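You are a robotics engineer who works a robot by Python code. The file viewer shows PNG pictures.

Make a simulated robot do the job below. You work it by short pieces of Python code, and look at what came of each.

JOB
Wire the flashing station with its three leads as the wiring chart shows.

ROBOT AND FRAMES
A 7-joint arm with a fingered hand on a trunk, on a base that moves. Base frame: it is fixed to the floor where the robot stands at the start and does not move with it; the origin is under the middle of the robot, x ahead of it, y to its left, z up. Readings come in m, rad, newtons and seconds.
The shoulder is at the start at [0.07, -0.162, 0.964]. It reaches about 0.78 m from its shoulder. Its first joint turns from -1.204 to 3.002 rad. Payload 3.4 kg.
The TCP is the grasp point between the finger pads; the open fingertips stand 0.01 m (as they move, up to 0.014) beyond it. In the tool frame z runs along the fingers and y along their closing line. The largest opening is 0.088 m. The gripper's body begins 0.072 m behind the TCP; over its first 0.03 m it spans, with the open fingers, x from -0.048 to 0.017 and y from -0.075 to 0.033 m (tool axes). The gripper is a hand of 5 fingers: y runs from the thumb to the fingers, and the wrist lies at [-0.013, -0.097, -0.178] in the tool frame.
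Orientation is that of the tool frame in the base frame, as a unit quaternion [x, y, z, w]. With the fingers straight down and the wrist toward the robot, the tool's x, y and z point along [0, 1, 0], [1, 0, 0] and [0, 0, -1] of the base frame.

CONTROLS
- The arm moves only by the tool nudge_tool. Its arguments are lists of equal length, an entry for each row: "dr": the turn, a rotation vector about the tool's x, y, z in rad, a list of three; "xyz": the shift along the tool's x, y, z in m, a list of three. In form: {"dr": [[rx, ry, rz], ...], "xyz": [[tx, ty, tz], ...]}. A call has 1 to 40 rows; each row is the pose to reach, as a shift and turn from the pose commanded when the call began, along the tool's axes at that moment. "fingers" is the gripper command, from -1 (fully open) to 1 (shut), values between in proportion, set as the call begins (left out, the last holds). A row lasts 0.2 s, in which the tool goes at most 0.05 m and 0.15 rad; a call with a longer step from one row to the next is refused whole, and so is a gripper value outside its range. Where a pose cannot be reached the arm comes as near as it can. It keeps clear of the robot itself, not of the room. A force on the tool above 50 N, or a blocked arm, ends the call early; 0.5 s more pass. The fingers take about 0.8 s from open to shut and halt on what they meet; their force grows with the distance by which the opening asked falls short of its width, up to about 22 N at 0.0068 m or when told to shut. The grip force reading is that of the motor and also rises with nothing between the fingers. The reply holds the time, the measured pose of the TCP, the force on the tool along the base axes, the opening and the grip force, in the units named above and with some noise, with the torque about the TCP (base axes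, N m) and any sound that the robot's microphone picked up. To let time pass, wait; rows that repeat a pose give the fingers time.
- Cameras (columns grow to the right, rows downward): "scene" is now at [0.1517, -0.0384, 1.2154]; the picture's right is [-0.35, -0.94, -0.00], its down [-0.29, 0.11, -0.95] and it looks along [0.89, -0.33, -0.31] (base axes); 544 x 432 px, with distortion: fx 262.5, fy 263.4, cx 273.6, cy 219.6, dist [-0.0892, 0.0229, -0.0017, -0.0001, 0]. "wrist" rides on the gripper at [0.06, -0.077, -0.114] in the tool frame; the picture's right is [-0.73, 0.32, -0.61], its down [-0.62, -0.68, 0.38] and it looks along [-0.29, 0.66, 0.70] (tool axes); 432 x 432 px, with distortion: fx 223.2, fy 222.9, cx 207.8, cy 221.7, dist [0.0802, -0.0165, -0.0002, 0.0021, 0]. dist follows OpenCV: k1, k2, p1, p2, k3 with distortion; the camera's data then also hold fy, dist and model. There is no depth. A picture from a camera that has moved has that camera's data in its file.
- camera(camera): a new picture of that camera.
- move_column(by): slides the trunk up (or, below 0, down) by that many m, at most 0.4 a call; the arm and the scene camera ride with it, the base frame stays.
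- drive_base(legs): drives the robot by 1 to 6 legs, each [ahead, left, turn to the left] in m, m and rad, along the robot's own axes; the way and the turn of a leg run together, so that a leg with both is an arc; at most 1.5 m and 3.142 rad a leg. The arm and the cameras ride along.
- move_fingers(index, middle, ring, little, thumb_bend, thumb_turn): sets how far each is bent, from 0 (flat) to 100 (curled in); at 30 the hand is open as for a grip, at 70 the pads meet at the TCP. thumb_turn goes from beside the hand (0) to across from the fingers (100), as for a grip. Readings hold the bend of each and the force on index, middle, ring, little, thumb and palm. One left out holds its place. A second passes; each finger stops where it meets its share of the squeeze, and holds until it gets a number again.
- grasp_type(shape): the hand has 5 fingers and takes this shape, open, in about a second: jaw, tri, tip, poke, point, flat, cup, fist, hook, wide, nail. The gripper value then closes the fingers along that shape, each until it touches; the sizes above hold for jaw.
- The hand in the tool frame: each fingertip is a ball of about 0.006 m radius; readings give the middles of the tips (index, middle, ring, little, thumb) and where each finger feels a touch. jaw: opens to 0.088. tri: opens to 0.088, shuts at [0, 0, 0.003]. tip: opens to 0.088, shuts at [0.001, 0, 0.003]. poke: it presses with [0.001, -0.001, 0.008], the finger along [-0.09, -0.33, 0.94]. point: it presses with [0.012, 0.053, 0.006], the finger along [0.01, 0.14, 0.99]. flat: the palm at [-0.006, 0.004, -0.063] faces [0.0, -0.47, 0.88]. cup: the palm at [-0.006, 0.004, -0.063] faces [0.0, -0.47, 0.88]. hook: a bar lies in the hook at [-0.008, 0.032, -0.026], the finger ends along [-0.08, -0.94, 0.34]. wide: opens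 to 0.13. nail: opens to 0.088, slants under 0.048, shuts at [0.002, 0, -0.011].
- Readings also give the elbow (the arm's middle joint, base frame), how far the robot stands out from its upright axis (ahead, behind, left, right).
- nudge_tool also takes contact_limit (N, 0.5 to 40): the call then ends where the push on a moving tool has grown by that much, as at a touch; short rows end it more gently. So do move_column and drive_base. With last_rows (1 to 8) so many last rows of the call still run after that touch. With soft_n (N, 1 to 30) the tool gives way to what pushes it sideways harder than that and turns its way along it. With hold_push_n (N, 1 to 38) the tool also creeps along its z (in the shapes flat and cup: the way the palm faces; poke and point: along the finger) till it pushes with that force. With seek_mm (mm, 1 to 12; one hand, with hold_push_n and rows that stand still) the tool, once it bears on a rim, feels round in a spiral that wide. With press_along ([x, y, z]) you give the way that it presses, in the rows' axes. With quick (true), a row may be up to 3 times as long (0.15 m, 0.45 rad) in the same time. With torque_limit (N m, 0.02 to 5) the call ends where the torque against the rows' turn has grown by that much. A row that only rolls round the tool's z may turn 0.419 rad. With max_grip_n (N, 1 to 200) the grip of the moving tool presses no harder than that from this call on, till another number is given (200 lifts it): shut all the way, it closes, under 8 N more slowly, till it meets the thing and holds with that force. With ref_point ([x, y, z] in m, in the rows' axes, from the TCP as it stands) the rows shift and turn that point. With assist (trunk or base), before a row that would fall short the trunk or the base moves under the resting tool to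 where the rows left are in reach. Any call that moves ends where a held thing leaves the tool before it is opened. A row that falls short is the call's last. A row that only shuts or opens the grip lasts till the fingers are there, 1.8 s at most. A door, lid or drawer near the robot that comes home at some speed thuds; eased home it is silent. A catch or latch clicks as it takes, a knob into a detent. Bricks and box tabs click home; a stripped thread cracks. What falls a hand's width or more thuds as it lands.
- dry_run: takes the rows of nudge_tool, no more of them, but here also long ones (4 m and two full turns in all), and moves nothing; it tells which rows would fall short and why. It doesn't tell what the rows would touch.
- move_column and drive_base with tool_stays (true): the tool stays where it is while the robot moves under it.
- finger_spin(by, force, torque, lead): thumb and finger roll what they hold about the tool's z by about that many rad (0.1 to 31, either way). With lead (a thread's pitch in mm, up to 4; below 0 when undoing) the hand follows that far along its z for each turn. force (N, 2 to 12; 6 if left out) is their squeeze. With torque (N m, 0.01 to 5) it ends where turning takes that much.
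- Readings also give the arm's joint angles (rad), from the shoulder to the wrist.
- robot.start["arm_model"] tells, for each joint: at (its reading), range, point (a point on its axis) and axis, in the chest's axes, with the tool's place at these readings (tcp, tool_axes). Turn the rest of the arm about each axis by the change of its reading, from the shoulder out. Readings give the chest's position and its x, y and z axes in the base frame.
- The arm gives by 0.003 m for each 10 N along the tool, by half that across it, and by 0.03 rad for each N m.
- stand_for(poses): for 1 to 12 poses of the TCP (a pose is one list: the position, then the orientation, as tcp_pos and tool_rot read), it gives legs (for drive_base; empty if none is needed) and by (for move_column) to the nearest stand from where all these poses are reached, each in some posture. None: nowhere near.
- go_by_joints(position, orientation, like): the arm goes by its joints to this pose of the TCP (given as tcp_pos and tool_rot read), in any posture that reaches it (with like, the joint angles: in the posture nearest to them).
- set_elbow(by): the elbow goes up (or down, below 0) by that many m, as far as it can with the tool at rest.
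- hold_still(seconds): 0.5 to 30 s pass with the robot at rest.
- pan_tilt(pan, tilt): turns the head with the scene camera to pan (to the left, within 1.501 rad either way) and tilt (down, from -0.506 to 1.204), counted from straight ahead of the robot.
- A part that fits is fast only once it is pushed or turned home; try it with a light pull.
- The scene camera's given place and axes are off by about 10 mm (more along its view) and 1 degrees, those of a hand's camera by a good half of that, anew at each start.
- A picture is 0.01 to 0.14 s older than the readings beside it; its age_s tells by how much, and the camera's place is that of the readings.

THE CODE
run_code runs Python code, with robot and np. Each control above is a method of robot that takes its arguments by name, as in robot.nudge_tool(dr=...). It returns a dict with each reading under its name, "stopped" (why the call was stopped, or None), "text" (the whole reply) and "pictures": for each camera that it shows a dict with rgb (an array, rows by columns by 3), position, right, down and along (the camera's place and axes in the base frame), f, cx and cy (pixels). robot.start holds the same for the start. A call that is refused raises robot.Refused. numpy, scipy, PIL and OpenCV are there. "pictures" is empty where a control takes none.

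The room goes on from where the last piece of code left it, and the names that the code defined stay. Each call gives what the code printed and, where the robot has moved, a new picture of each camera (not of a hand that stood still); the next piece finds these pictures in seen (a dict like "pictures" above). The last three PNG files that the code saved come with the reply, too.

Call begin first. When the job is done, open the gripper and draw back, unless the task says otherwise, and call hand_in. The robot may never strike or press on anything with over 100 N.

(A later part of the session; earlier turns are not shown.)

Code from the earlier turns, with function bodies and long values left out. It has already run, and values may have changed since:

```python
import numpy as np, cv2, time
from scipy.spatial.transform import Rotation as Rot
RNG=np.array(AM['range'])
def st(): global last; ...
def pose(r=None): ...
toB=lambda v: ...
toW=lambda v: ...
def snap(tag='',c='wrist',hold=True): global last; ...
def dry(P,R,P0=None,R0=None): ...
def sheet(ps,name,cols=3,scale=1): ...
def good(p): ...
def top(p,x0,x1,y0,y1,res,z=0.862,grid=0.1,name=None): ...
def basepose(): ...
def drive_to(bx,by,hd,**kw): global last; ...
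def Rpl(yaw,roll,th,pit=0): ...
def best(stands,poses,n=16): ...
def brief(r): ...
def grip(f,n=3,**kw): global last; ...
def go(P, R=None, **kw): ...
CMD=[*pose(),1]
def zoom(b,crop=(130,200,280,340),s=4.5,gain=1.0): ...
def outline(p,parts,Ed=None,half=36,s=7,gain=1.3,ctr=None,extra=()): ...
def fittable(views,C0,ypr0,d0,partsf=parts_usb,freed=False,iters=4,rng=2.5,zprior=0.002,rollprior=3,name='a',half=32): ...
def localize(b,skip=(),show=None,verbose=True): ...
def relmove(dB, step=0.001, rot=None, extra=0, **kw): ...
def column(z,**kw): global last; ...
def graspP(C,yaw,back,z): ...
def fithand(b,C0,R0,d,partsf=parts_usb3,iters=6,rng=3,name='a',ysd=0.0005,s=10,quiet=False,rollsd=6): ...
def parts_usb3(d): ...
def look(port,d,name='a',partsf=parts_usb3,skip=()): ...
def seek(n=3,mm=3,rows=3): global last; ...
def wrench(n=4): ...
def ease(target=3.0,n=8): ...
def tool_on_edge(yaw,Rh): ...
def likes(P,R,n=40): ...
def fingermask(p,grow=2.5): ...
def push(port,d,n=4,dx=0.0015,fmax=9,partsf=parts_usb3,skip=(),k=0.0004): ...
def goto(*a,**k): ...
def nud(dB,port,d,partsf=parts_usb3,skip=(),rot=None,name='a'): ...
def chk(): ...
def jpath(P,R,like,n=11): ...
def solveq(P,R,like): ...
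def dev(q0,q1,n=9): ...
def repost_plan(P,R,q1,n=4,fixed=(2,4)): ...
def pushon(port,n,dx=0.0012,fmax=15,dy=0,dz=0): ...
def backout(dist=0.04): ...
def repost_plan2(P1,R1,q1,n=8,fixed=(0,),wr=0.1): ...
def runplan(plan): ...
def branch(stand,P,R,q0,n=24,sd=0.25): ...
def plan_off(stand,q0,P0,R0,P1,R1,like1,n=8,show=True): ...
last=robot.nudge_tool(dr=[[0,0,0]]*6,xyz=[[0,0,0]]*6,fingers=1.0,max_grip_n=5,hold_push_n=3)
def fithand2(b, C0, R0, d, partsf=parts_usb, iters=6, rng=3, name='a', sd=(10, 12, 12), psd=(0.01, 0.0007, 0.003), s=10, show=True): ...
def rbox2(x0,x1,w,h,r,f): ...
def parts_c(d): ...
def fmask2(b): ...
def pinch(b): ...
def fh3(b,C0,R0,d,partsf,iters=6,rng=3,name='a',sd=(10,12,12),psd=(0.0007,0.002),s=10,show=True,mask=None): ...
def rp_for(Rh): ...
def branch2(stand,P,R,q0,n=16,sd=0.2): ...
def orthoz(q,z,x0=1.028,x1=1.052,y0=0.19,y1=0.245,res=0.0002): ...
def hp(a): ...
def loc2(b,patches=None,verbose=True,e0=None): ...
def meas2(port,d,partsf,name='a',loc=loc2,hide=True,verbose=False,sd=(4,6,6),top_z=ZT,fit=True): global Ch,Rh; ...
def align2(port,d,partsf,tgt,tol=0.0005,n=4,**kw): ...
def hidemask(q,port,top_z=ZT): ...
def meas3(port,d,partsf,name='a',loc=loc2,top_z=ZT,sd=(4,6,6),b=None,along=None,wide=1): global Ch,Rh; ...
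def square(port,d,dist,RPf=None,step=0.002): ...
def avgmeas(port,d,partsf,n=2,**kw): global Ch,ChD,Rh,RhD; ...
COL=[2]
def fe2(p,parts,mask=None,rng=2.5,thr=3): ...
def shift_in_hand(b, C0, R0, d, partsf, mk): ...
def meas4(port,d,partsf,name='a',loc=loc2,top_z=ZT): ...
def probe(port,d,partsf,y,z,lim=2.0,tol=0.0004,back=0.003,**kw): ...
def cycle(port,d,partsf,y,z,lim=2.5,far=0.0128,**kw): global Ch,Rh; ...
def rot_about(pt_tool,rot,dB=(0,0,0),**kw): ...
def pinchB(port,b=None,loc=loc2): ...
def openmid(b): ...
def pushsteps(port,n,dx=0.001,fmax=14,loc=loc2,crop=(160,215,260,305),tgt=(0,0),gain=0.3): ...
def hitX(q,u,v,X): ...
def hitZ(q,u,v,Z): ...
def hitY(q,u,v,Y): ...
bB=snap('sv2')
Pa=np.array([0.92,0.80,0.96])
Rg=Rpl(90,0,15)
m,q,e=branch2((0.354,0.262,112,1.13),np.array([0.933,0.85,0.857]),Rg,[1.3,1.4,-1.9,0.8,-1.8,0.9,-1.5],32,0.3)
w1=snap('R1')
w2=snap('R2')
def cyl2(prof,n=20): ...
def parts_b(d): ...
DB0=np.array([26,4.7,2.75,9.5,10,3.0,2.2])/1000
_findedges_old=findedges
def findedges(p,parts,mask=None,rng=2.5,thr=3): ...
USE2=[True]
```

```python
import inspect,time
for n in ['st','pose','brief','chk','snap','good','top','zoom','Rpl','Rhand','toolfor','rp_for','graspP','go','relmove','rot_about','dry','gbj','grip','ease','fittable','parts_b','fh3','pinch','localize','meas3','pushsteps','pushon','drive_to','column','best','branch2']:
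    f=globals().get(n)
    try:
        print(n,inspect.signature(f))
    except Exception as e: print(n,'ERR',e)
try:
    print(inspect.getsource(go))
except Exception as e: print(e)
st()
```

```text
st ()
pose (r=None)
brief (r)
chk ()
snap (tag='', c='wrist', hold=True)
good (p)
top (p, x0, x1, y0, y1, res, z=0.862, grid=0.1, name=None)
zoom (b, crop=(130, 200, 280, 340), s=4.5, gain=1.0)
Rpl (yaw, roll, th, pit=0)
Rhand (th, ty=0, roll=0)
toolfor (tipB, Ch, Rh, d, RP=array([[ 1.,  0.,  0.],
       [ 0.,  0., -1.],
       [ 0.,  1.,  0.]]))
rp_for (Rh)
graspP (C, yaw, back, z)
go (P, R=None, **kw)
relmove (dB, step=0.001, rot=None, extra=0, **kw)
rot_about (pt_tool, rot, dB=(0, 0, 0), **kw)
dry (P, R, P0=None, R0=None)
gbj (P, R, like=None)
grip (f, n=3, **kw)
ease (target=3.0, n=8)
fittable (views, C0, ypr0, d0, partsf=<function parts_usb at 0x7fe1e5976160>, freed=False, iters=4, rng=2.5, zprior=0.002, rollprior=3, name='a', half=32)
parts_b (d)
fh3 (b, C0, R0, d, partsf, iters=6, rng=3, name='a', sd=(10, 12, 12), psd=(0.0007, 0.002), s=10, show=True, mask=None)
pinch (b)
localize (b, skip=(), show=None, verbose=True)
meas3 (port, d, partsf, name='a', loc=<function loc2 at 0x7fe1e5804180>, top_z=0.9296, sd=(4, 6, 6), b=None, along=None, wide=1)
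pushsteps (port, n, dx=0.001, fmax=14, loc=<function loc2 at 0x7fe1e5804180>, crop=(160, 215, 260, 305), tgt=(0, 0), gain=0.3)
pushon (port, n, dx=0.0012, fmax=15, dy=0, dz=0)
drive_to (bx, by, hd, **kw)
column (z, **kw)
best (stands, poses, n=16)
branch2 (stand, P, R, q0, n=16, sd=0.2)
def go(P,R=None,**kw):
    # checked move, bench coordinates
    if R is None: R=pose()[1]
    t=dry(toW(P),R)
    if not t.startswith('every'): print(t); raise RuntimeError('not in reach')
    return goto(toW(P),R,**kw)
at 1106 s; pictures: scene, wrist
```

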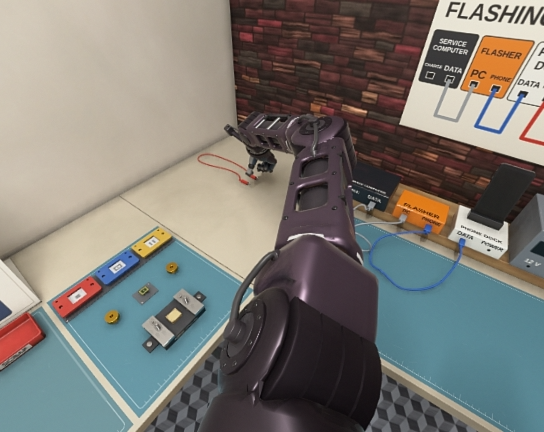

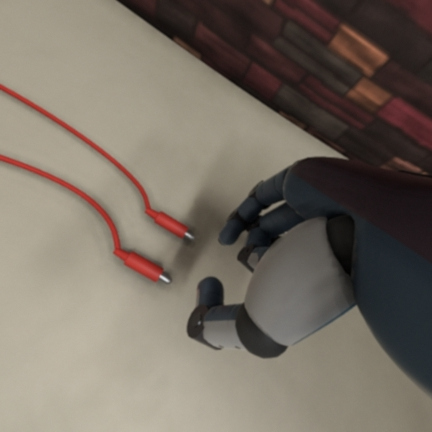

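```python
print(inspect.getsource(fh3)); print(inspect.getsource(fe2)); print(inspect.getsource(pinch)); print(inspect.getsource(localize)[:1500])
a=top(good(w1),0.91,1.0,0.79,0.88,0.0002,z=0.865,grid=0.01); b_=top(good(w2),0.91,1.0,0.79,0.88,0.0002,z=0.865,grid=0.01)
sheet([a,b_],'b',2)
DB=np.array([26,5.1,2.75,9.5,10,3.0,2.2])/1000
C,ypr,dd_=fittable([w1,w2],np.array([0.9366,0.8212,0.865]),[-92,0,0],DB,partsf=parts_b,rng=2.0)
```

```text
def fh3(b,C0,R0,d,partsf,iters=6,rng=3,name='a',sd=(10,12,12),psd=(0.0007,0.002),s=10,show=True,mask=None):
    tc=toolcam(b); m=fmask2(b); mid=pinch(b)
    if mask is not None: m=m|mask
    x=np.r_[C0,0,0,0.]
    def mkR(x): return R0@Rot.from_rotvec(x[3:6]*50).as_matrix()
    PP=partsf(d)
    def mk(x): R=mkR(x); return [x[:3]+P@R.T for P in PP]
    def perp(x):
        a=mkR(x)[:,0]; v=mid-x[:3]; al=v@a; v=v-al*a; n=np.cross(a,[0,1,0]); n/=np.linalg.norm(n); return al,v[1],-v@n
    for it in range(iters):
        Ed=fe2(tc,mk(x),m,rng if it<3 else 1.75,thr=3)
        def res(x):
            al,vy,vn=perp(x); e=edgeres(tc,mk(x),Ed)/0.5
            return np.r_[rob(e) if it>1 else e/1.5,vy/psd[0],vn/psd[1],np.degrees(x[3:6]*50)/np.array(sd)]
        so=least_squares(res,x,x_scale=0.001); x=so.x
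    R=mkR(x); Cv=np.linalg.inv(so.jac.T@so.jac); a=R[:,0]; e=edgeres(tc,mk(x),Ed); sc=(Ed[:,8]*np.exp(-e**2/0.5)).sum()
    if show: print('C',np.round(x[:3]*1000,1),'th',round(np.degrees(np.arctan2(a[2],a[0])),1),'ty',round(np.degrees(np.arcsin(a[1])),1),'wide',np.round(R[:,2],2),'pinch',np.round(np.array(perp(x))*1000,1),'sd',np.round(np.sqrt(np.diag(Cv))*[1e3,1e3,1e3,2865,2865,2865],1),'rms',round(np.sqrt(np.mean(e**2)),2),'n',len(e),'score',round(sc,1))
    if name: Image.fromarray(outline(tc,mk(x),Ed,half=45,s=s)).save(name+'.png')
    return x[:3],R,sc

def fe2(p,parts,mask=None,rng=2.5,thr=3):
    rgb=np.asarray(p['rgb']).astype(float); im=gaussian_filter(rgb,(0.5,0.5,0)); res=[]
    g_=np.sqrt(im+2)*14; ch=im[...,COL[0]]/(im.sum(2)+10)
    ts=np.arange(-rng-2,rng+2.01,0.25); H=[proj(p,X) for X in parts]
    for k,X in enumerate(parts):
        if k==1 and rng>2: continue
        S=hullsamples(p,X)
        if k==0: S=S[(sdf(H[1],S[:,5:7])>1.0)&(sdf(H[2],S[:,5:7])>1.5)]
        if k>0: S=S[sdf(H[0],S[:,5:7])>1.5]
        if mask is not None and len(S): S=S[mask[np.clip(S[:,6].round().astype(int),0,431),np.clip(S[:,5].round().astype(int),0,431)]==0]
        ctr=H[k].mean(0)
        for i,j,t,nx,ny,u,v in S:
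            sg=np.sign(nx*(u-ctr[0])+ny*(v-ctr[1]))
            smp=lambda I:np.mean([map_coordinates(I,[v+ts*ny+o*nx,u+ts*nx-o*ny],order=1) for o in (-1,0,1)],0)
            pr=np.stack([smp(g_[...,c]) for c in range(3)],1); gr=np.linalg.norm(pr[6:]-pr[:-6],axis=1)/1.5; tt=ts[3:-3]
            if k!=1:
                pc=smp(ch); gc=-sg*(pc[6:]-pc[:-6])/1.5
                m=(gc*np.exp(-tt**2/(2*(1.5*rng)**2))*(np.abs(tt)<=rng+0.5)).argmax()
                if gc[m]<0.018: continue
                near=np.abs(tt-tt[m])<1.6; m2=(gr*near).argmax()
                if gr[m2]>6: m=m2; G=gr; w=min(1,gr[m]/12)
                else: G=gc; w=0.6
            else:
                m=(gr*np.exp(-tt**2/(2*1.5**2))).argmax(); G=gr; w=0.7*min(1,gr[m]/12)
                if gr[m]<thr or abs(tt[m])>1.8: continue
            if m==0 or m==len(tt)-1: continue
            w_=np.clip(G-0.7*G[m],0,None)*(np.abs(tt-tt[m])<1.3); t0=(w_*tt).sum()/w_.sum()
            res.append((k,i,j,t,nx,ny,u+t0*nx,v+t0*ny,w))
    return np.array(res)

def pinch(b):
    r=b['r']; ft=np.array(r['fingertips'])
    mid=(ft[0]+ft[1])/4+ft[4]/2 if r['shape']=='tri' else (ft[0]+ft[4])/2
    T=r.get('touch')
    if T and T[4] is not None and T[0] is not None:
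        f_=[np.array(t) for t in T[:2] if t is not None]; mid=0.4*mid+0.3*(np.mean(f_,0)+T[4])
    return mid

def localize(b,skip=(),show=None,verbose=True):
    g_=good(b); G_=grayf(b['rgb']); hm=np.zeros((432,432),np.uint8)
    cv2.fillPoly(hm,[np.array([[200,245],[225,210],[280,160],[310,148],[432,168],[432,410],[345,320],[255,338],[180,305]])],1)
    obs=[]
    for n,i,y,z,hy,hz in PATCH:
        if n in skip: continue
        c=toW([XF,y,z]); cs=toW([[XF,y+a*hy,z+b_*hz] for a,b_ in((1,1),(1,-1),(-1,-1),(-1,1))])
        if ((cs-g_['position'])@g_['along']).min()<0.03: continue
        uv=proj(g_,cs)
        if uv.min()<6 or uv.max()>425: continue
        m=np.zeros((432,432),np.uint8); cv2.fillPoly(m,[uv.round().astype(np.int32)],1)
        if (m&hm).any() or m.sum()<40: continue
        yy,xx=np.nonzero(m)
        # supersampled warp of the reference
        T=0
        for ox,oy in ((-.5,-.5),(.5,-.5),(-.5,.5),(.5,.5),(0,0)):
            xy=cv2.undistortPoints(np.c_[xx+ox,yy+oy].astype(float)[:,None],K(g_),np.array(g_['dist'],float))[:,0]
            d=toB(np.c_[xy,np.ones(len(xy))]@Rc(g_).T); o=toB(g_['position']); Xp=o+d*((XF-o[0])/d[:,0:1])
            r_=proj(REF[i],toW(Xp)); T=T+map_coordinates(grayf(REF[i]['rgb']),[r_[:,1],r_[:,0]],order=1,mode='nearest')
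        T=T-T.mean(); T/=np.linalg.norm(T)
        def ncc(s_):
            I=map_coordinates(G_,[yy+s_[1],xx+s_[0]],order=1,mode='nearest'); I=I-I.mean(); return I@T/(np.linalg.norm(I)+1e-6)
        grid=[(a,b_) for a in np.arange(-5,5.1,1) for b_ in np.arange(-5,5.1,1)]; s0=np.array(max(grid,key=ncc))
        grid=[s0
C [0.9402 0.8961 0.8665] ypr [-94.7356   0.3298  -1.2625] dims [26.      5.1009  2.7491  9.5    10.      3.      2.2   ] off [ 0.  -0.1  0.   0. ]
at 1106 s; pictures: b.png, a.png
```

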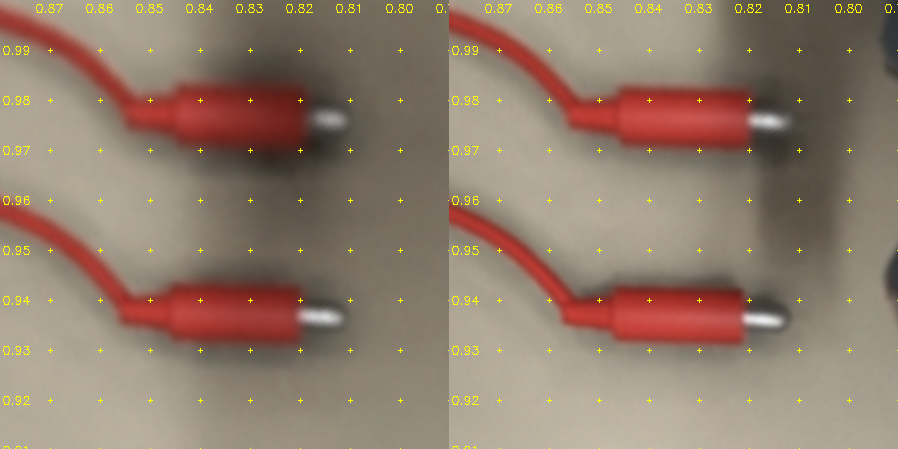

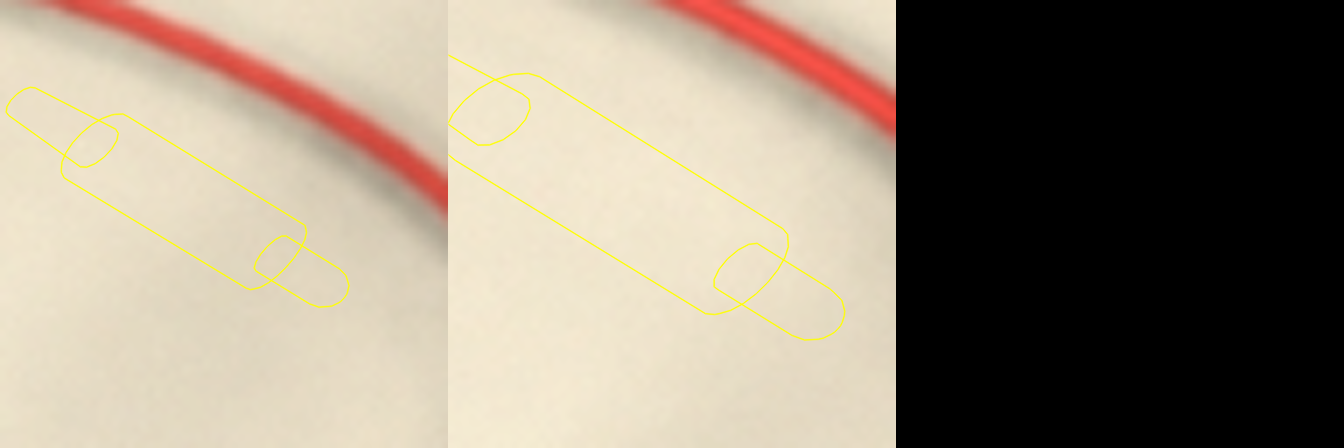

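```python
C1=np.array([0.9367,0.8205,0.8655]); yaw1=-92
mid=np.array([0.002,-0.001,-0.011])
for ro,th in ((0,0),(0,5),(0,10),(0,15),(5,10)):
    Rg=Rpl(yaw1+180,ro,th); Pg=graspP(C1,yaw1,0.0145,0.868)-toB(Rg@mid)
    print(ro,th,np.round(Pg,4),dry(toW(Pg),Rg)[:150])
print(basepose(),last['chest position'])
s=snap('sc','scene')
im=top(s,0.4,1.15,-0.1,1.3,0.0015,z=0.862,grid=0.1,name='a')
stands=[(0.354,0.265,112,1.144),(0.354,0.265,90,1.144),(0.354,0.265,90,1.2),(0.34,0.1,90,1.15),(0.34,0.0,90,1.15),(0.34,-0.1,90,1.15),(0.34,0.1,60,1.15),(0.34,0.265,60,1.15),(0.34,0.265,30,1.15)]
poses=[(np.array([0.78,y,0.858]),Rpl(yw,0,0)) for y in (0.3,0.12) for yw in (135,160,180)]+[(np.array([0.78,0.12,0.858]),Rpl(yw,0,30)) for yw in (-20,0)]
m,Q=best(stands,poses)
for s_,mm in zip(stands,m): print(s_,np.round(mm,2))
```

```text
0 0 [0.9381 0.833  0.857 ] every row is in reach
fingertips at the last pose, as now bent (base frame): [[1.267, -0.063, 0.867], [1.245, -0.054, 0.896], [1.233, -0.062, 0.903], 
0 5 [0.9382 0.8339 0.8569] every row is in reach
fingertips at the last pose, as now bent (base frame): [[1.267, -0.063, 0.867], [1.244, -0.056, 0.895], [1.231, -0.064, 0.901], 
0 10 [0.9382 0.8349 0.8568] every row is in reach
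fingertips at the last pose, as now bent (base frame): [[1.267, -0.063, 0.867], [1.242, -0.057, 0.894], [1.229, -0.066, 0.899], 
0 15 [0.9382 0.8359 0.8569] every row is in reach
fingertips at the last pose, as now bent (base frame): [[1.267, -0.063, 0.867], [1.24, -0.059, 0.893], [1.227, -0.067, 0.896], [
5 10 [0.9372 0.8349 0.8568] every row is in reach
fingertips at the last pose, as now bent (base frame): [[1.267, -0.063, 0.866], [1.244, -0.059, 0.894], [1.231, -0.068, 0.899], 
(np.float64(0.35380789189173023), np.float64(0.2646498358872148), np.float64(111.84289785628852)) [0.4399, -0.0587, 1.1436]
(0.354, 0.265, 112, 1.144) [-1.    0.09 -1.   -1.   -1.   -1.    0.32  0.26]
(0.354, 0.265, 90, 1.144) [-1.   -1.    0.37 -1.   -1.   -1.    0.11  0.04]
(0.354, 0.265, 90, 1.2) [-1.   -1.    0.14 -1.   -1.   -1.    0.25  0.18]
(0.34, 0.1, 90, 1.15) [0.07 0.2  0.33 0.07 0.21 0.15 0.15 0.  ]
(0.34, 0.0, 90, 1.15) [0.23 0.32 0.44 0.06 0.18 0.23 0.33 0.15]
(0.34, -0.1, 90, 1.15) [0.32 0.53 0.67 0.09 0.21 0.34 0.32 0.25]
(0.34, 0.1, 60, 1.15) [ 0.16  0.25  0.37  0.02  0.16  0.29  0.11 -1.  ]
(0.34, 0.265, 60, 1.15) [ 0.01  0.15  0.28  0.16  0.3   0.22  0.06 -1.  ]
(0.34, 0.265, 30, 1.15) [ 0.15  0.28  0.41  0.22  0.39  0.52 -1.    0.02]
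at 1106 s; pictures: scene, wrist, a.png
```

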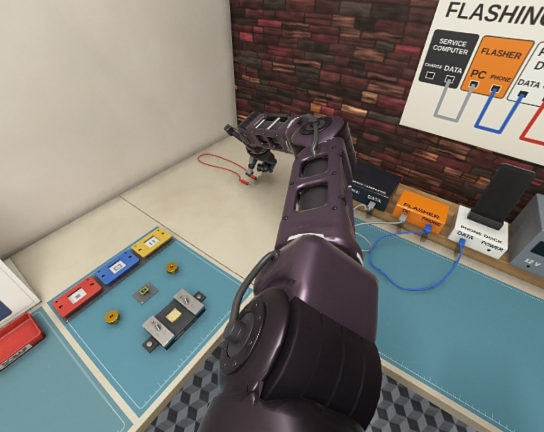

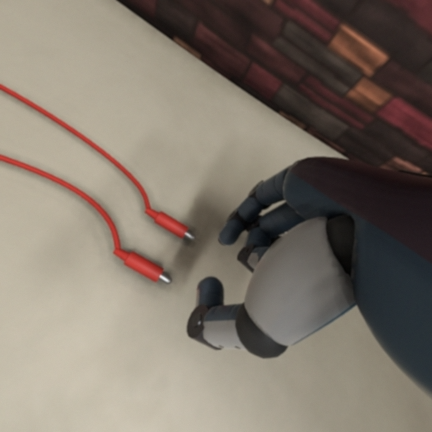

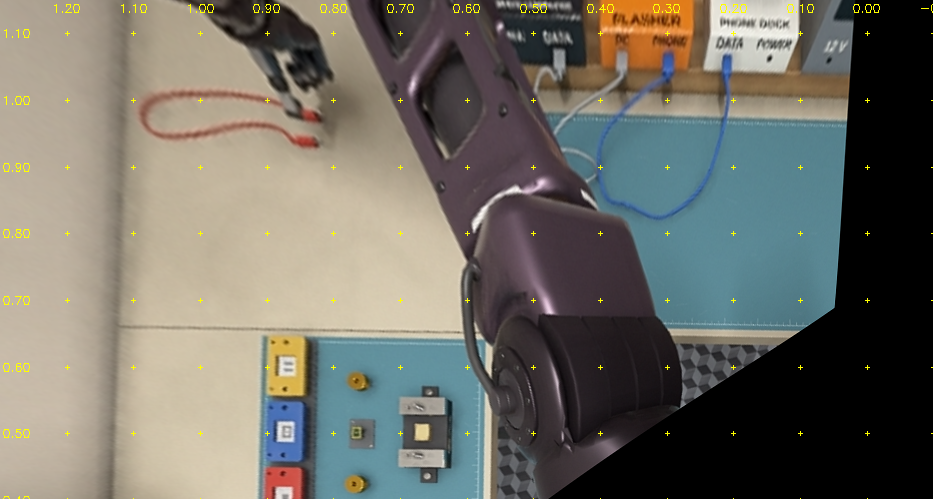

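```python
CMD[:]=[*pose(),1]
Rg=Rpl(yaw1+180,0,3); Pg=graspP(C1,yaw1,0.0145,0.868)-toB(Rg@mid)
go(Pg+[0,0,0.04],Rg,step=0.01,astep=0.05,extra=1,quiet=True)
go(Pg+[0,0,0.016],Rg,step=0.004,extra=1,quiet=True,contact_limit=3)
b=snap('pick'); brief(last); P,R=pose()
ft=np.array(last['fingertips']); print(np.round(toB(P+ft@R.T),4))
g=good(b)
Rp=Rot.from_euler('z',yaw1,degrees=True).as_matrix()
parts=[toW(C1+X@Rp.T) for X in parts_b(DB)]
sheet([outline(g,parts,None,half=50,s=7),top(g,0.905,0.975,0.8,0.87,0.0001,z=0.8655,grid=0.01)],'a',2)
```

```text
t 1110.9 B [0.9382 0.8323 0.8724] F [-0.   0.1  0. ] open 0.0254 ff [0.1, 0.0, 0.0, 0.0, 0.0, 0.0] q [ 0.88  1.28 -0.84  0.56  0.8  -1.21  1.38] elbow [0.71 0.59 1.09] stopped None
[[0.9568 0.8332 0.8832]
 [0.9345 0.8228 0.9125]
 [0.9312 0.8094 0.9179]
 [0.9298 0.7997 0.9222]
 [0.919  0.8336 0.8833]]
at 1111 s; pictures: scene, wrist, a.png
```

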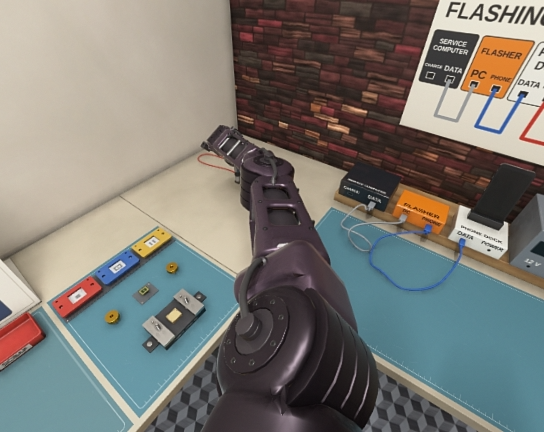

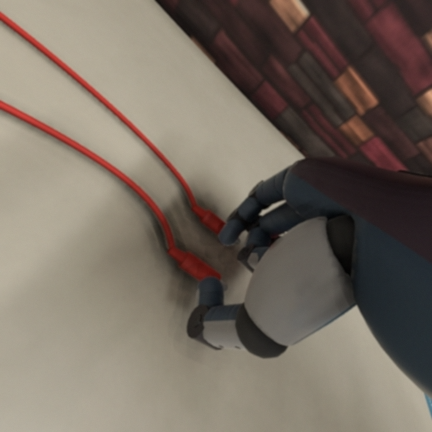

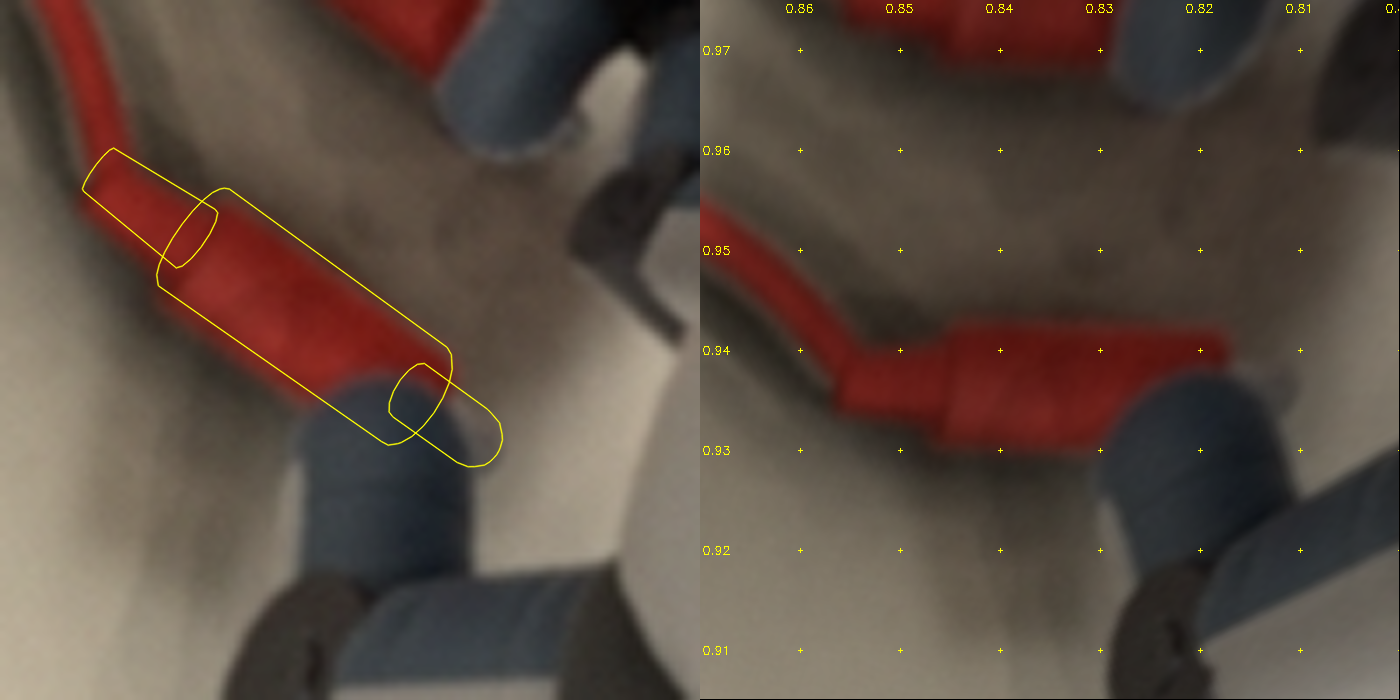

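```python
relmove([-0.0015,0,0],step=0.002,quiet=True)
relmove([0,0,-0.02],step=0.002,contact_limit=2,quiet=True); brief(last)
z3=[[0,0,0]]
last=robot.nudge_tool(dr=z3*3,xyz=z3*3,hold_push_n=3); brief(last)
last=robot.nudge_tool(dr=z3*6,xyz=z3*6,fingers=1.0,max_grip_n=5,hold_push_n=3); brief(last)
CMD[:]=[*pose(),1]
b1=snap('g'); print(last['fingertips'],last.get('touch'))
sheet([zoom(b1,(150,200,290,340),5,1.3)],'a',1)
```

```text
t 1114.3 B [0.936  0.8327 0.8555] F [ 1.4 -0.2  1.1] open 0.0239 ff [1.4, 0.0, 0.0, 0.0, 0.1, 0.1] q [ 0.86  1.24 -0.84  0.51  0.79 -1.17  1.39] elbow [0.71 0.59 1.08] stopped stopped in row 11: the force on the tool changed by as much as was asked; the commanded pose now lies on the row's line, as far along as the tool got
   >> touch: [[0.005, 0.0152, -0.0039], -, -, -, -]
   >> stopped in row 11: the force on the tool changed by as much as was asked; the commanded pose now lies on the row's line, as far along as the tool got
t 1115.2 B [0.9357 0.8328 0.855 ] F [ 0.5 -0.1  1.8] open 0.0248 ff [1.5, 0.1, 0.1, 0.1, 0.8, 0.0] q [ 0.86  1.24 -0.84  0.5   0.79 -1.16  1.38] elbow [0.7  0.59 1.08] stopped None
   >> touch: [[0.0048, 0.0155, -0.0043], -, -, -, [-0.0023, -0.0134, -0.0044]]
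t 1117.0 B [0.9369 0.8312 0.8549] F [ 0.8 -0.3  2.7] open 0.0074 ff [4.5, 0.1, 0.1, 0.0, 5.7, 0.0] q [ 0.86  1.24 -0.84  0.5   0.79 -1.16  1.38] elbow [0.71 0.59 1.08] stopped None
   >> touch: [[0.0038, 0.002, -0.0097], -, -, -, [0.0016, -0.0099, -0.0098]]
[[0.0026, 0.005, -0.0108], [-0.0069, -0.0024, -0.0476], [-0.0211, -0.0064, -0.0529], [-0.0296, -0.0067, -0.0571], [0.0023, -0.014, -0.0126]] [[0.0033, 0.0014, -0.0099], None, None, None, [0.0023, -0.0086, -0.0099]]
at 1118 s; pictures: scene, wrist, a.png
```

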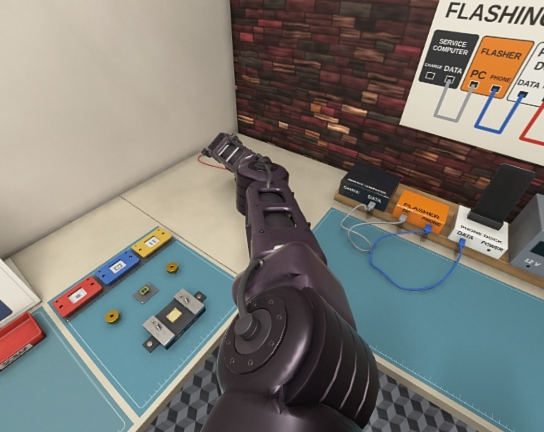

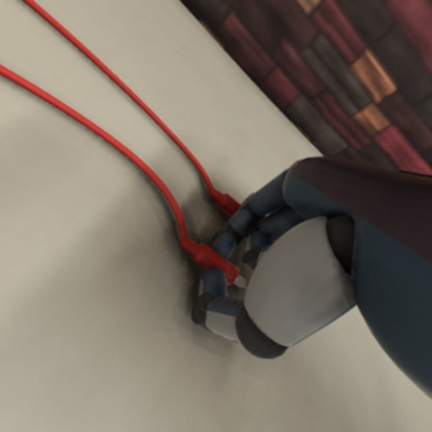

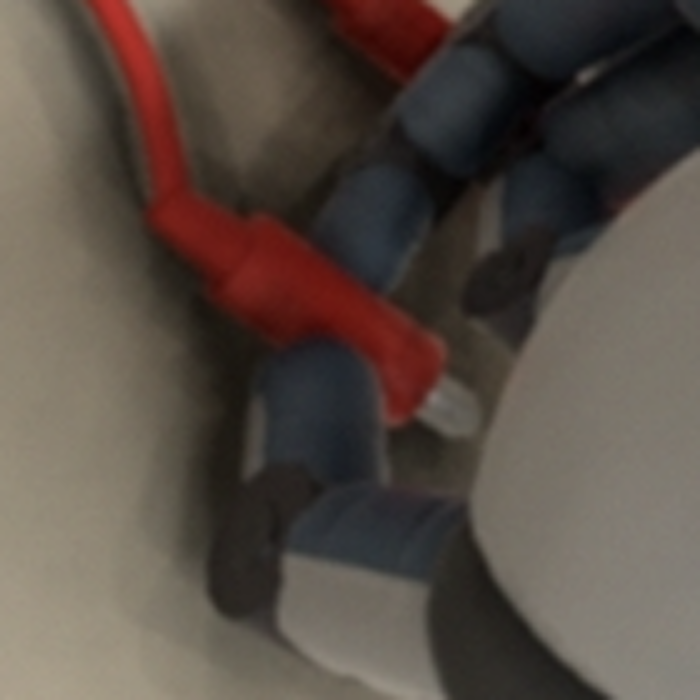

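```python
relmove([0,0,0.012],step=0.003,quiet=True); chk()
grip(1.0,3,max_grip_n=7)
relmove([-0.01,0,0.04],step=0.006,quiet=True); 
b1=snap('g'); brief(last); print(last['fingertips'],last.get('touch'))
sheet([zoom(b1,(150,200,290,340),5,1.3)],'a',1)
```

```text
ff [4.5, 0.1, 0.0, 0.0, 4.7, 0.0] open 0.0056 F [-0.6 -0.2 -0.1]
t 1120.1 B [0.9364 0.8326 0.8655] F [0.  0.3 0.1] open 0.0027 ff [7.3, 0.0, 0.1, 0.1, 7.2, 0.0] q [ 0.86  1.27 -0.83  0.56  0.8  -1.2   1.4 ] elbow [0.71 0.58 1.08] stopped None
   >> touch: [[0.0033, 0.0016, -0.0096], -, -, -, [0.0013, -0.0088, -0.0115]]
t 1122.5 B [0.9264 0.8341 0.9074] F [-0.2  0.2 -0.7] open 0.0025 ff [7.2, 0.1, 0.1, 0.0, 7.3, 0.0] q [ 0.87  1.36 -0.81  0.74  0.8  -1.33  1.44] elbow [0.73 0.57 1.1 ] stopped None
   >> touch: [[0.0026, 0.0012, -0.009], -, -, -, [0.001, -0.0097, -0.01]]
[[0.0031, 0.0052, -0.0095], [-0.0066, -0.0027, -0.049], [-0.021, -0.0045, -0.0547], [-0.0302, -0.0051, -0.0595], [0.0008, -0.0146, -0.0115]] [[0.0026, 0.0012, -0.009], None, None, None, [0.001, -0.0097, -0.01]]
at 1122 s; pictures: scene, wrist, a.png
```

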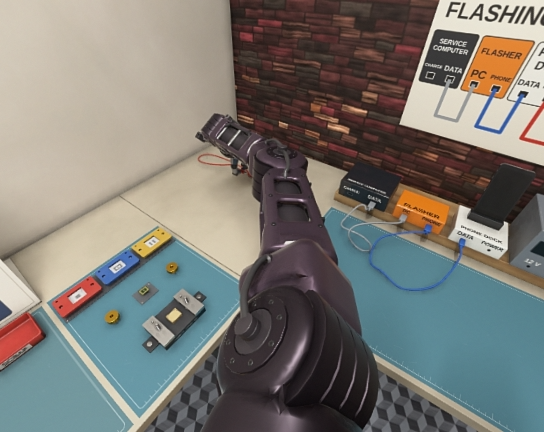

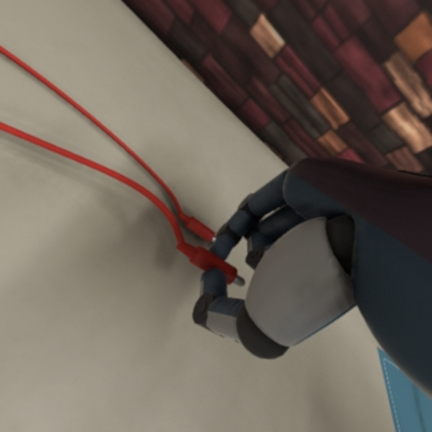

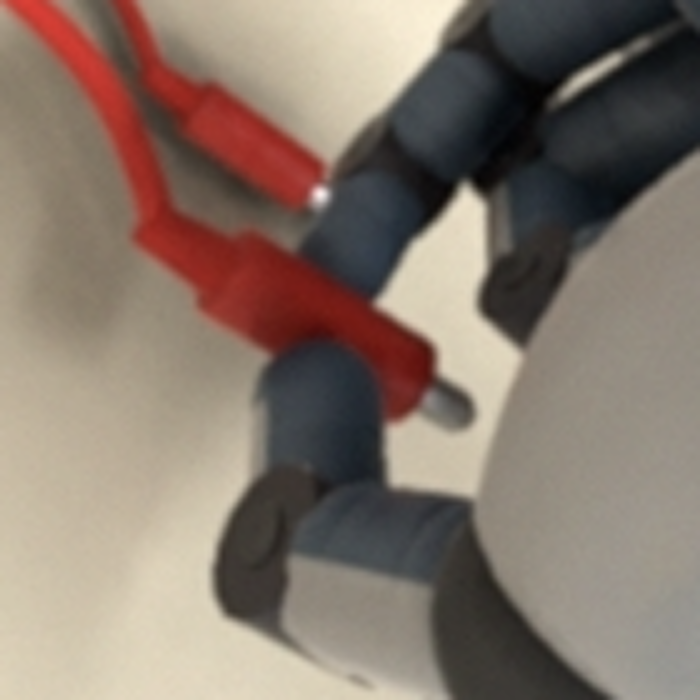

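```python
print([l for l in last['text'].split('\n') if l.startswith(('trunk','stands','chest'))])
go(np.array([0.80,0.80,0.97]),Rpl(100,0,3),step=0.015,astep=0.04,quiet=True); brief(last)
go(np.array([0.71,0.74,1.03]),Rpl(125,0,3),step=0.015,astep=0.04,quiet=True); brief(last)
b1=snap('g'); print(last['fingertips'],last.get('touch'))
sheet([zoom(b1,(150,200,290,340),5,1.3)],'a',1)
```

```text
['trunk travel left (down, up): [-0.629, 0.311]', 'stands out: [0.423, 0.261, 0.261, 0.784]', 'chest position: [0.4401, -0.0577, 1.1438]', 'chest axes: [[0.3756, 0.9268, -0.0001], [-0.9268, 0.3756, 0.003], [0.0028, -0.001, 1.0]]']
would fall short: row 2, 3 (row 2: joint 6 at its end (1 is at the shoulder); short by 0.041 m and 0.052 rad; another posture of the arm reaches the last pose; with assist the robot looks for a place from which the rows are in reach)
fingertips at the last pose, as now bent (base frame): [[1.136, 0.02, 0.978], [1.124, 0.014, 1.017], [1.114, 0.003, 1.022], [1.107, -0.005, 1.026], [1.119, 0.029, 0.979]]
Traceback (most recent call last):
  File "code237", line 2, in <module>
    go(np.array([0.80,0.80,0.97]),Rpl(100,0,3),step=0.015,astep=0.04,quiet=True); brief(last)
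    ~~^^^^^^^^^^^^^^^^^^^^^^^^^^^^^^^^^^^^^^^^^^^^^^^^^^^^^^^^^^^^^^^^^^^^^^^^^^
  File "code40", line 9, in go
    if not t.startswith('every'): print(t); raise RuntimeError('not in reach')
                                            ^^^^^^^^^^^^^^^^^^^^^^^^^^^^^^^^^^
RuntimeError: not in reach
at 1122 s; pictures: scene, wrist
```

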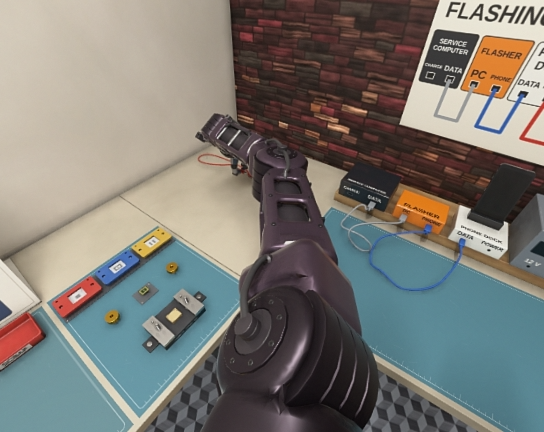

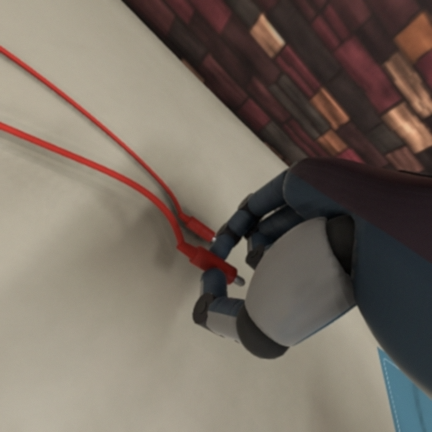

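```python
for P_,yw,ro in (([0.80,0.83,0.907],100,0),([0.71,0.83,0.907],110,0),([0.71,0.83,0.907],130,0),([0.71,0.80,0.907],150,0),([0.71,0.83,0.907],100,-15),([0.71,0.83,0.907],100,15),([0.71,0.83,0.88],130,0),([0.71,0.70,0.88],160,0)):
    print(P_,yw,ro,dry(toW(P_),Rpl(yw,ro,3)).split('\n')[0][:200])
print(RNG)
```

```text
[0.8, 0.83, 0.907] 100 0 every row is in reach
[0.71, 0.83, 0.907] 110 0 would fall short: row 4, 5 (row 4: joint 3, 6 at its end (1 is at the shoulder); short by 0.012 m and 0.017 rad; another posture of the arm reaches the last pose; with assist the robot looks for a pla
[0.71, 0.83, 0.907] 130 0 every row is in reach
[0.71, 0.8, 0.907] 150 0 every row is in reach
[0.71, 0.83, 0.907] 100 -15 would fall short: row 3, 4, 5 (row 3: joint 3, 6 at its end (1 is at the shoulder); short by 0.024 m and 0.035 rad; another posture of the arm reaches the last pose; with assist the robot looks for a 
[0.71, 0.83, 0.907] 100 15 every row is in reach
[0.71, 0.83, 0.88] 130 0 every row is in reach
[0.71, 0.7, 0.88] 160 0 every row is in reach
[[-1.1519  2.9671]
 [-0.4014  2.5656]
 [-2.5656  2.5656]
 [ 0.0349  2.5133]
 [-2.8623  2.8623]
 [-1.4137  1.4137]
 [-3.002   3.002 ]]
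at 1122 s; pictures: scene, wrist
```

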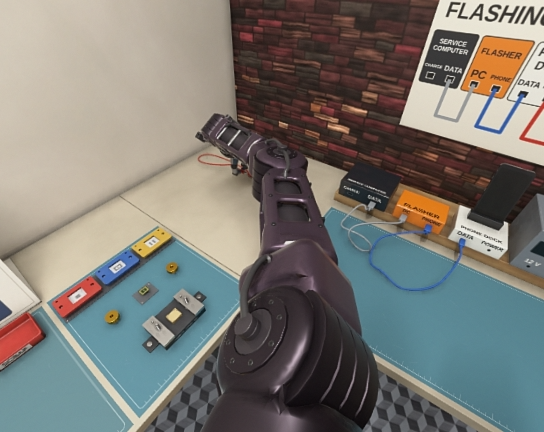

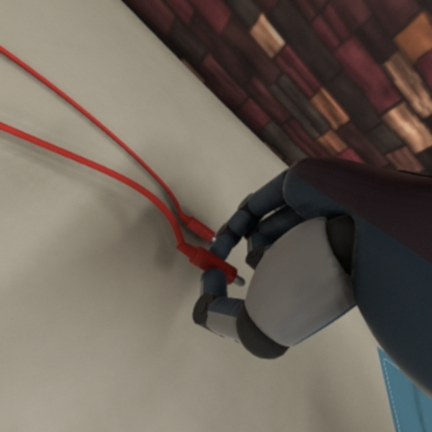

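```python
column(1.265)
z=toB(pose()[0])[2]
go(np.array([0.71,0.76,z-0.02]),Rpl(140,0,3),step=0.012,astep=0.035,quiet=True); brief(last)
b1=snap('g'); print(last['fingertips'],last.get('touch'))
sheet([zoom(b1,(150,200,290,340),5,1.3)],'a',1)
```

```text
t 1124.5 B [0.9261 0.8326 1.0257] F [-0.2  0.5 -1.1] open 0.0042 ff [8.0, 0.1, 0.0, 0.1, 8.2, 0.0] q [ 0.84  1.36 -0.78  0.75  0.79 -1.33  1.44] elbow [0.72 0.57 1.23] stopped None
   >> touch: [[0.0025, 0.0004, -0.0105], -, -, -, [0.002, -0.0095, -0.0118]]
chest 1.2639
t 1130.8 B [0.7104 0.7604 1.0071] F [ 0.1  0.2 -0.6] open 0.0024 ff [7.0, 0.0, 0.1, 0.0, 6.9, 0.0] q [ 0.56  1.87 -1.11  2.05  0.78 -0.94  1.8 ] elbow [0.77 0.47 1.33] stopped None
   >> touch: [[0.0031, 0.0013, -0.0094], -, -, -, [0.0021, -0.01, -0.01]]
[[0.0031, 0.0045, -0.0103], [-0.0066, -0.0027, -0.049], [-0.021, -0.0045, -0.0547], [-0.0302, -0.0051, -0.0595], [0.002, -0.0148, -0.0114]] [[0.0028, 0.0009, -0.0106], None, None, None, [0.0023, -0.0103, -0.0098]]
at 1131 s; pictures: scene, wrist, a.png
```

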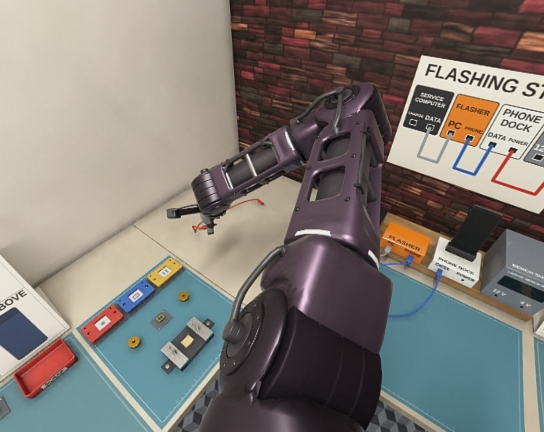

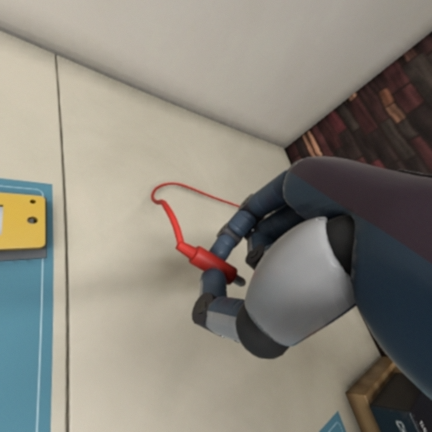

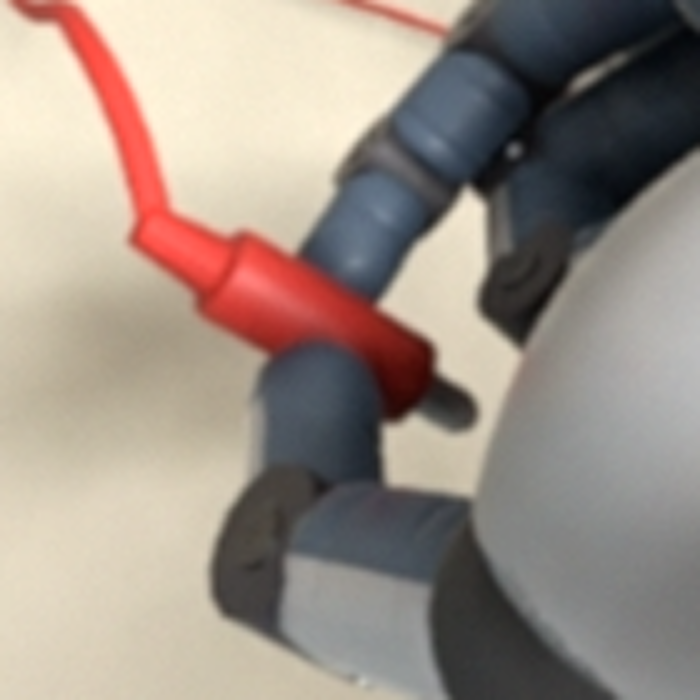

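```python
column(1.41)
drive_to(0.345,0.08,112,contact_limit=6); CMD[:]=[*pose(),1]
b1=snap('g'); sheet([zoom(b1,(150,200,290,340),5,1.3)],'a',1)
```

```text
t 1133.7 B [0.7112 0.7596 1.1506] F [-0.8  0.7 -0.6] open 0.0022 ff [7.4, 0.0, 0.0, 0.0, 7.4, 0.0] q [ 0.58  1.86 -1.12  2.05  0.78 -0.94  1.8 ] elbow [0.77 0.48 1.47] stopped None
   >> touch: [[0.0078, -0.0006, -0.0091], -, -, -, [0.0034, -0.0098, -0.0095]]
chest 1.4107
t 1137.8 B [0.7016 0.5769 1.1526] F [ 0.  -1.3 -0.6] open 0.0022 ff [7.4, 0.0, 0.0, 0.0, 7.4, 0.0] q [ 0.58  1.87 -1.12  2.05  0.78 -0.94  1.8 ] elbow [0.76 0.3  1.47] stopped None
   >> touch: [[0.0076, -0.0008, -0.0094], -, -, -, [0.0043, -0.01, -0.0102]]
base [  0.344   0.079 111.9  ] [0.368, 0.261, 0.261, 0.562] [0.3071, -0.182, 1.4105]
at 1138 s; pictures: scene, wrist, a.png
```

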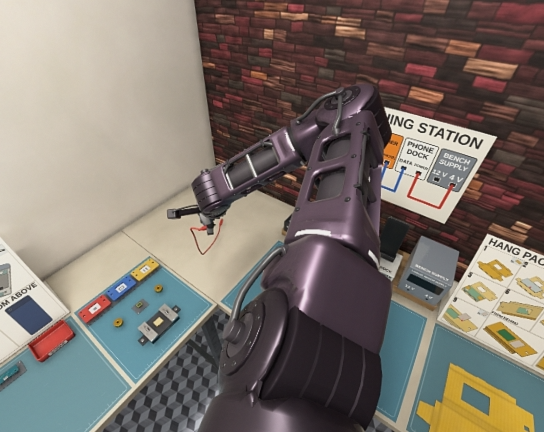

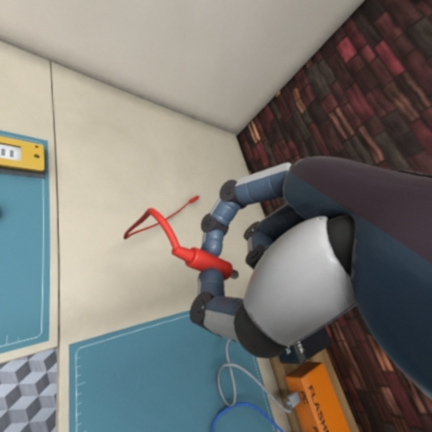

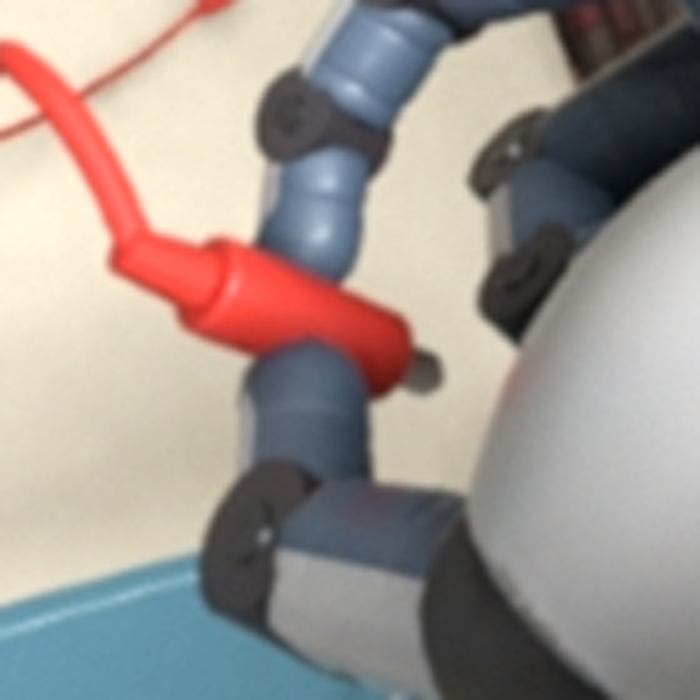

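```python
for i in range(3):
    st(); print(last['fingertips'][0],last['fingertips'][4],last.get('touch'),last['finger forces'],last['bend'] if 'bend' in last else '')
g=good(b1); print(hitZ(g,196,199,0.865),hitZ(g,126,237,0.862))
```

```text
[0.0091, 0.0027, -0.0099] [0.0028, -0.0139, -0.0112] [[0.008, -0.0012, -0.0095], None, None, None, [0.0038, -0.0102, -0.01]] [7.4, 0.0, 0.1, 0.0, 7.5, 0.0] [76.0, 100.0, 100.0, 100.0, 50.0, 100.0]
[0.0091, 0.0027, -0.0099] [0.0024, -0.0132, -0.0118] [[0.0076, -0.0003, -0.0103], None, None, None, [0.0039, -0.0087, -0.0108]] [8.8, 0.0, 0.0, 0.0, 8.8, 0.0] [75.0, 100.0, 100.0, 100.0, 50.0, 100.0]
[0.0091, 0.0027, -0.0099] [0.0029, -0.0126, -0.0124] [[0.0086, -0.0001, -0.0102], None, None, None, [0.0041, -0.0105, -0.0113]] [9.0, 0.0, 0.1, 0.0, 8.8, 0.0] [75.0, 100.0, 100.0, 100.0, 50.0, 100.0]
[0.9444 0.807  0.865 ] [0.7593 0.7088 0.862 ]
at 1140 s; pictures: scene, wrist
```

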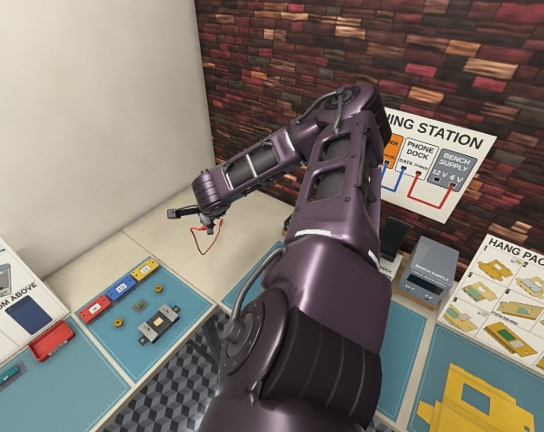

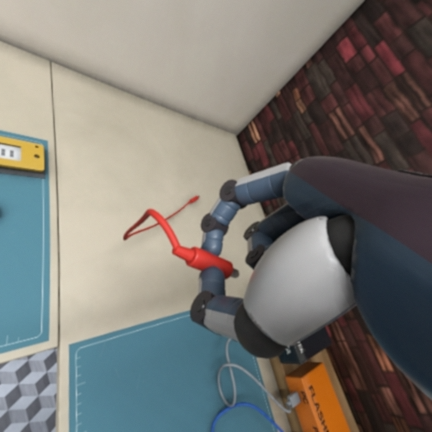

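```python
drive_to(0.345,-0.10,112,contact_limit=6); CMD[:]=[*pose(),1]
b1=snap('g'); print(last['fingertips'][0],last['fingertips'][4]); g=good(b1)
sheet([zoom(b1,(150,200,290,340),5,1.3),top(g,0.55,1.1,0.2,0.95,0.001,z=0.862,grid=0.1)],'a',2)
z=toB(pose()[0])[2]
for P_,yw,ro in (([0.70,0.25,z-0.03],160,0),([0.70,0.2,z-0.05],180,0),([0.70,0.15,z-0.08],180,0),([0.70,0.1,z-0.1],180,0),([0.72,0.1,z-0.15],180,0),([0.72,0.05,z-0.15],180,0)):
    print(P_,yw,ro,dry(toW(P_),Rpl(yw,ro,3)).split('\n')[0][:200])
```

```text
t 1143.9 B [0.704  0.4003 1.1517] F [-0.2  0.8  0.7] open 0.0026 ff [8.2, 0.0, 0.0, 0.0, 8.1, 0.0] q [ 0.58  1.87 -1.12  2.05  0.78 -0.94  1.8 ] elbow [0.76 0.12 1.47] stopped None
   >> touch: [[0.008, 0.0001, -0.0088], -, -, -, [0.0044, -0.0101, -0.0102]]
base [  0.341  -0.095 112.072] [0.368, 0.261, 0.261, 0.561] [0.1847, -0.3114, 1.4082]
[0.0091, 0.0027, -0.0099] [0.0029, -0.0134, -0.0108]
[0.7, 0.25, np.float64(1.121)] 160 0 every row is in reach
[0.7, 0.2, np.float64(1.101)] 180 0 every row is in reach
[0.7, 0.15, np.float64(1.071)] 180 0 every row is in reach
[0.7, 0.1, np.float64(1.051)] 180 0 every row is in reach
[0.72, 0.1, np.float64(1.0010000000000001)] 180 0 every row is in reach
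[0.72, 0.05, np.float64(1.0010000000000001)] 180 0 every row is in reach
at 1145 s; pictures: scene, wrist, a.png
```

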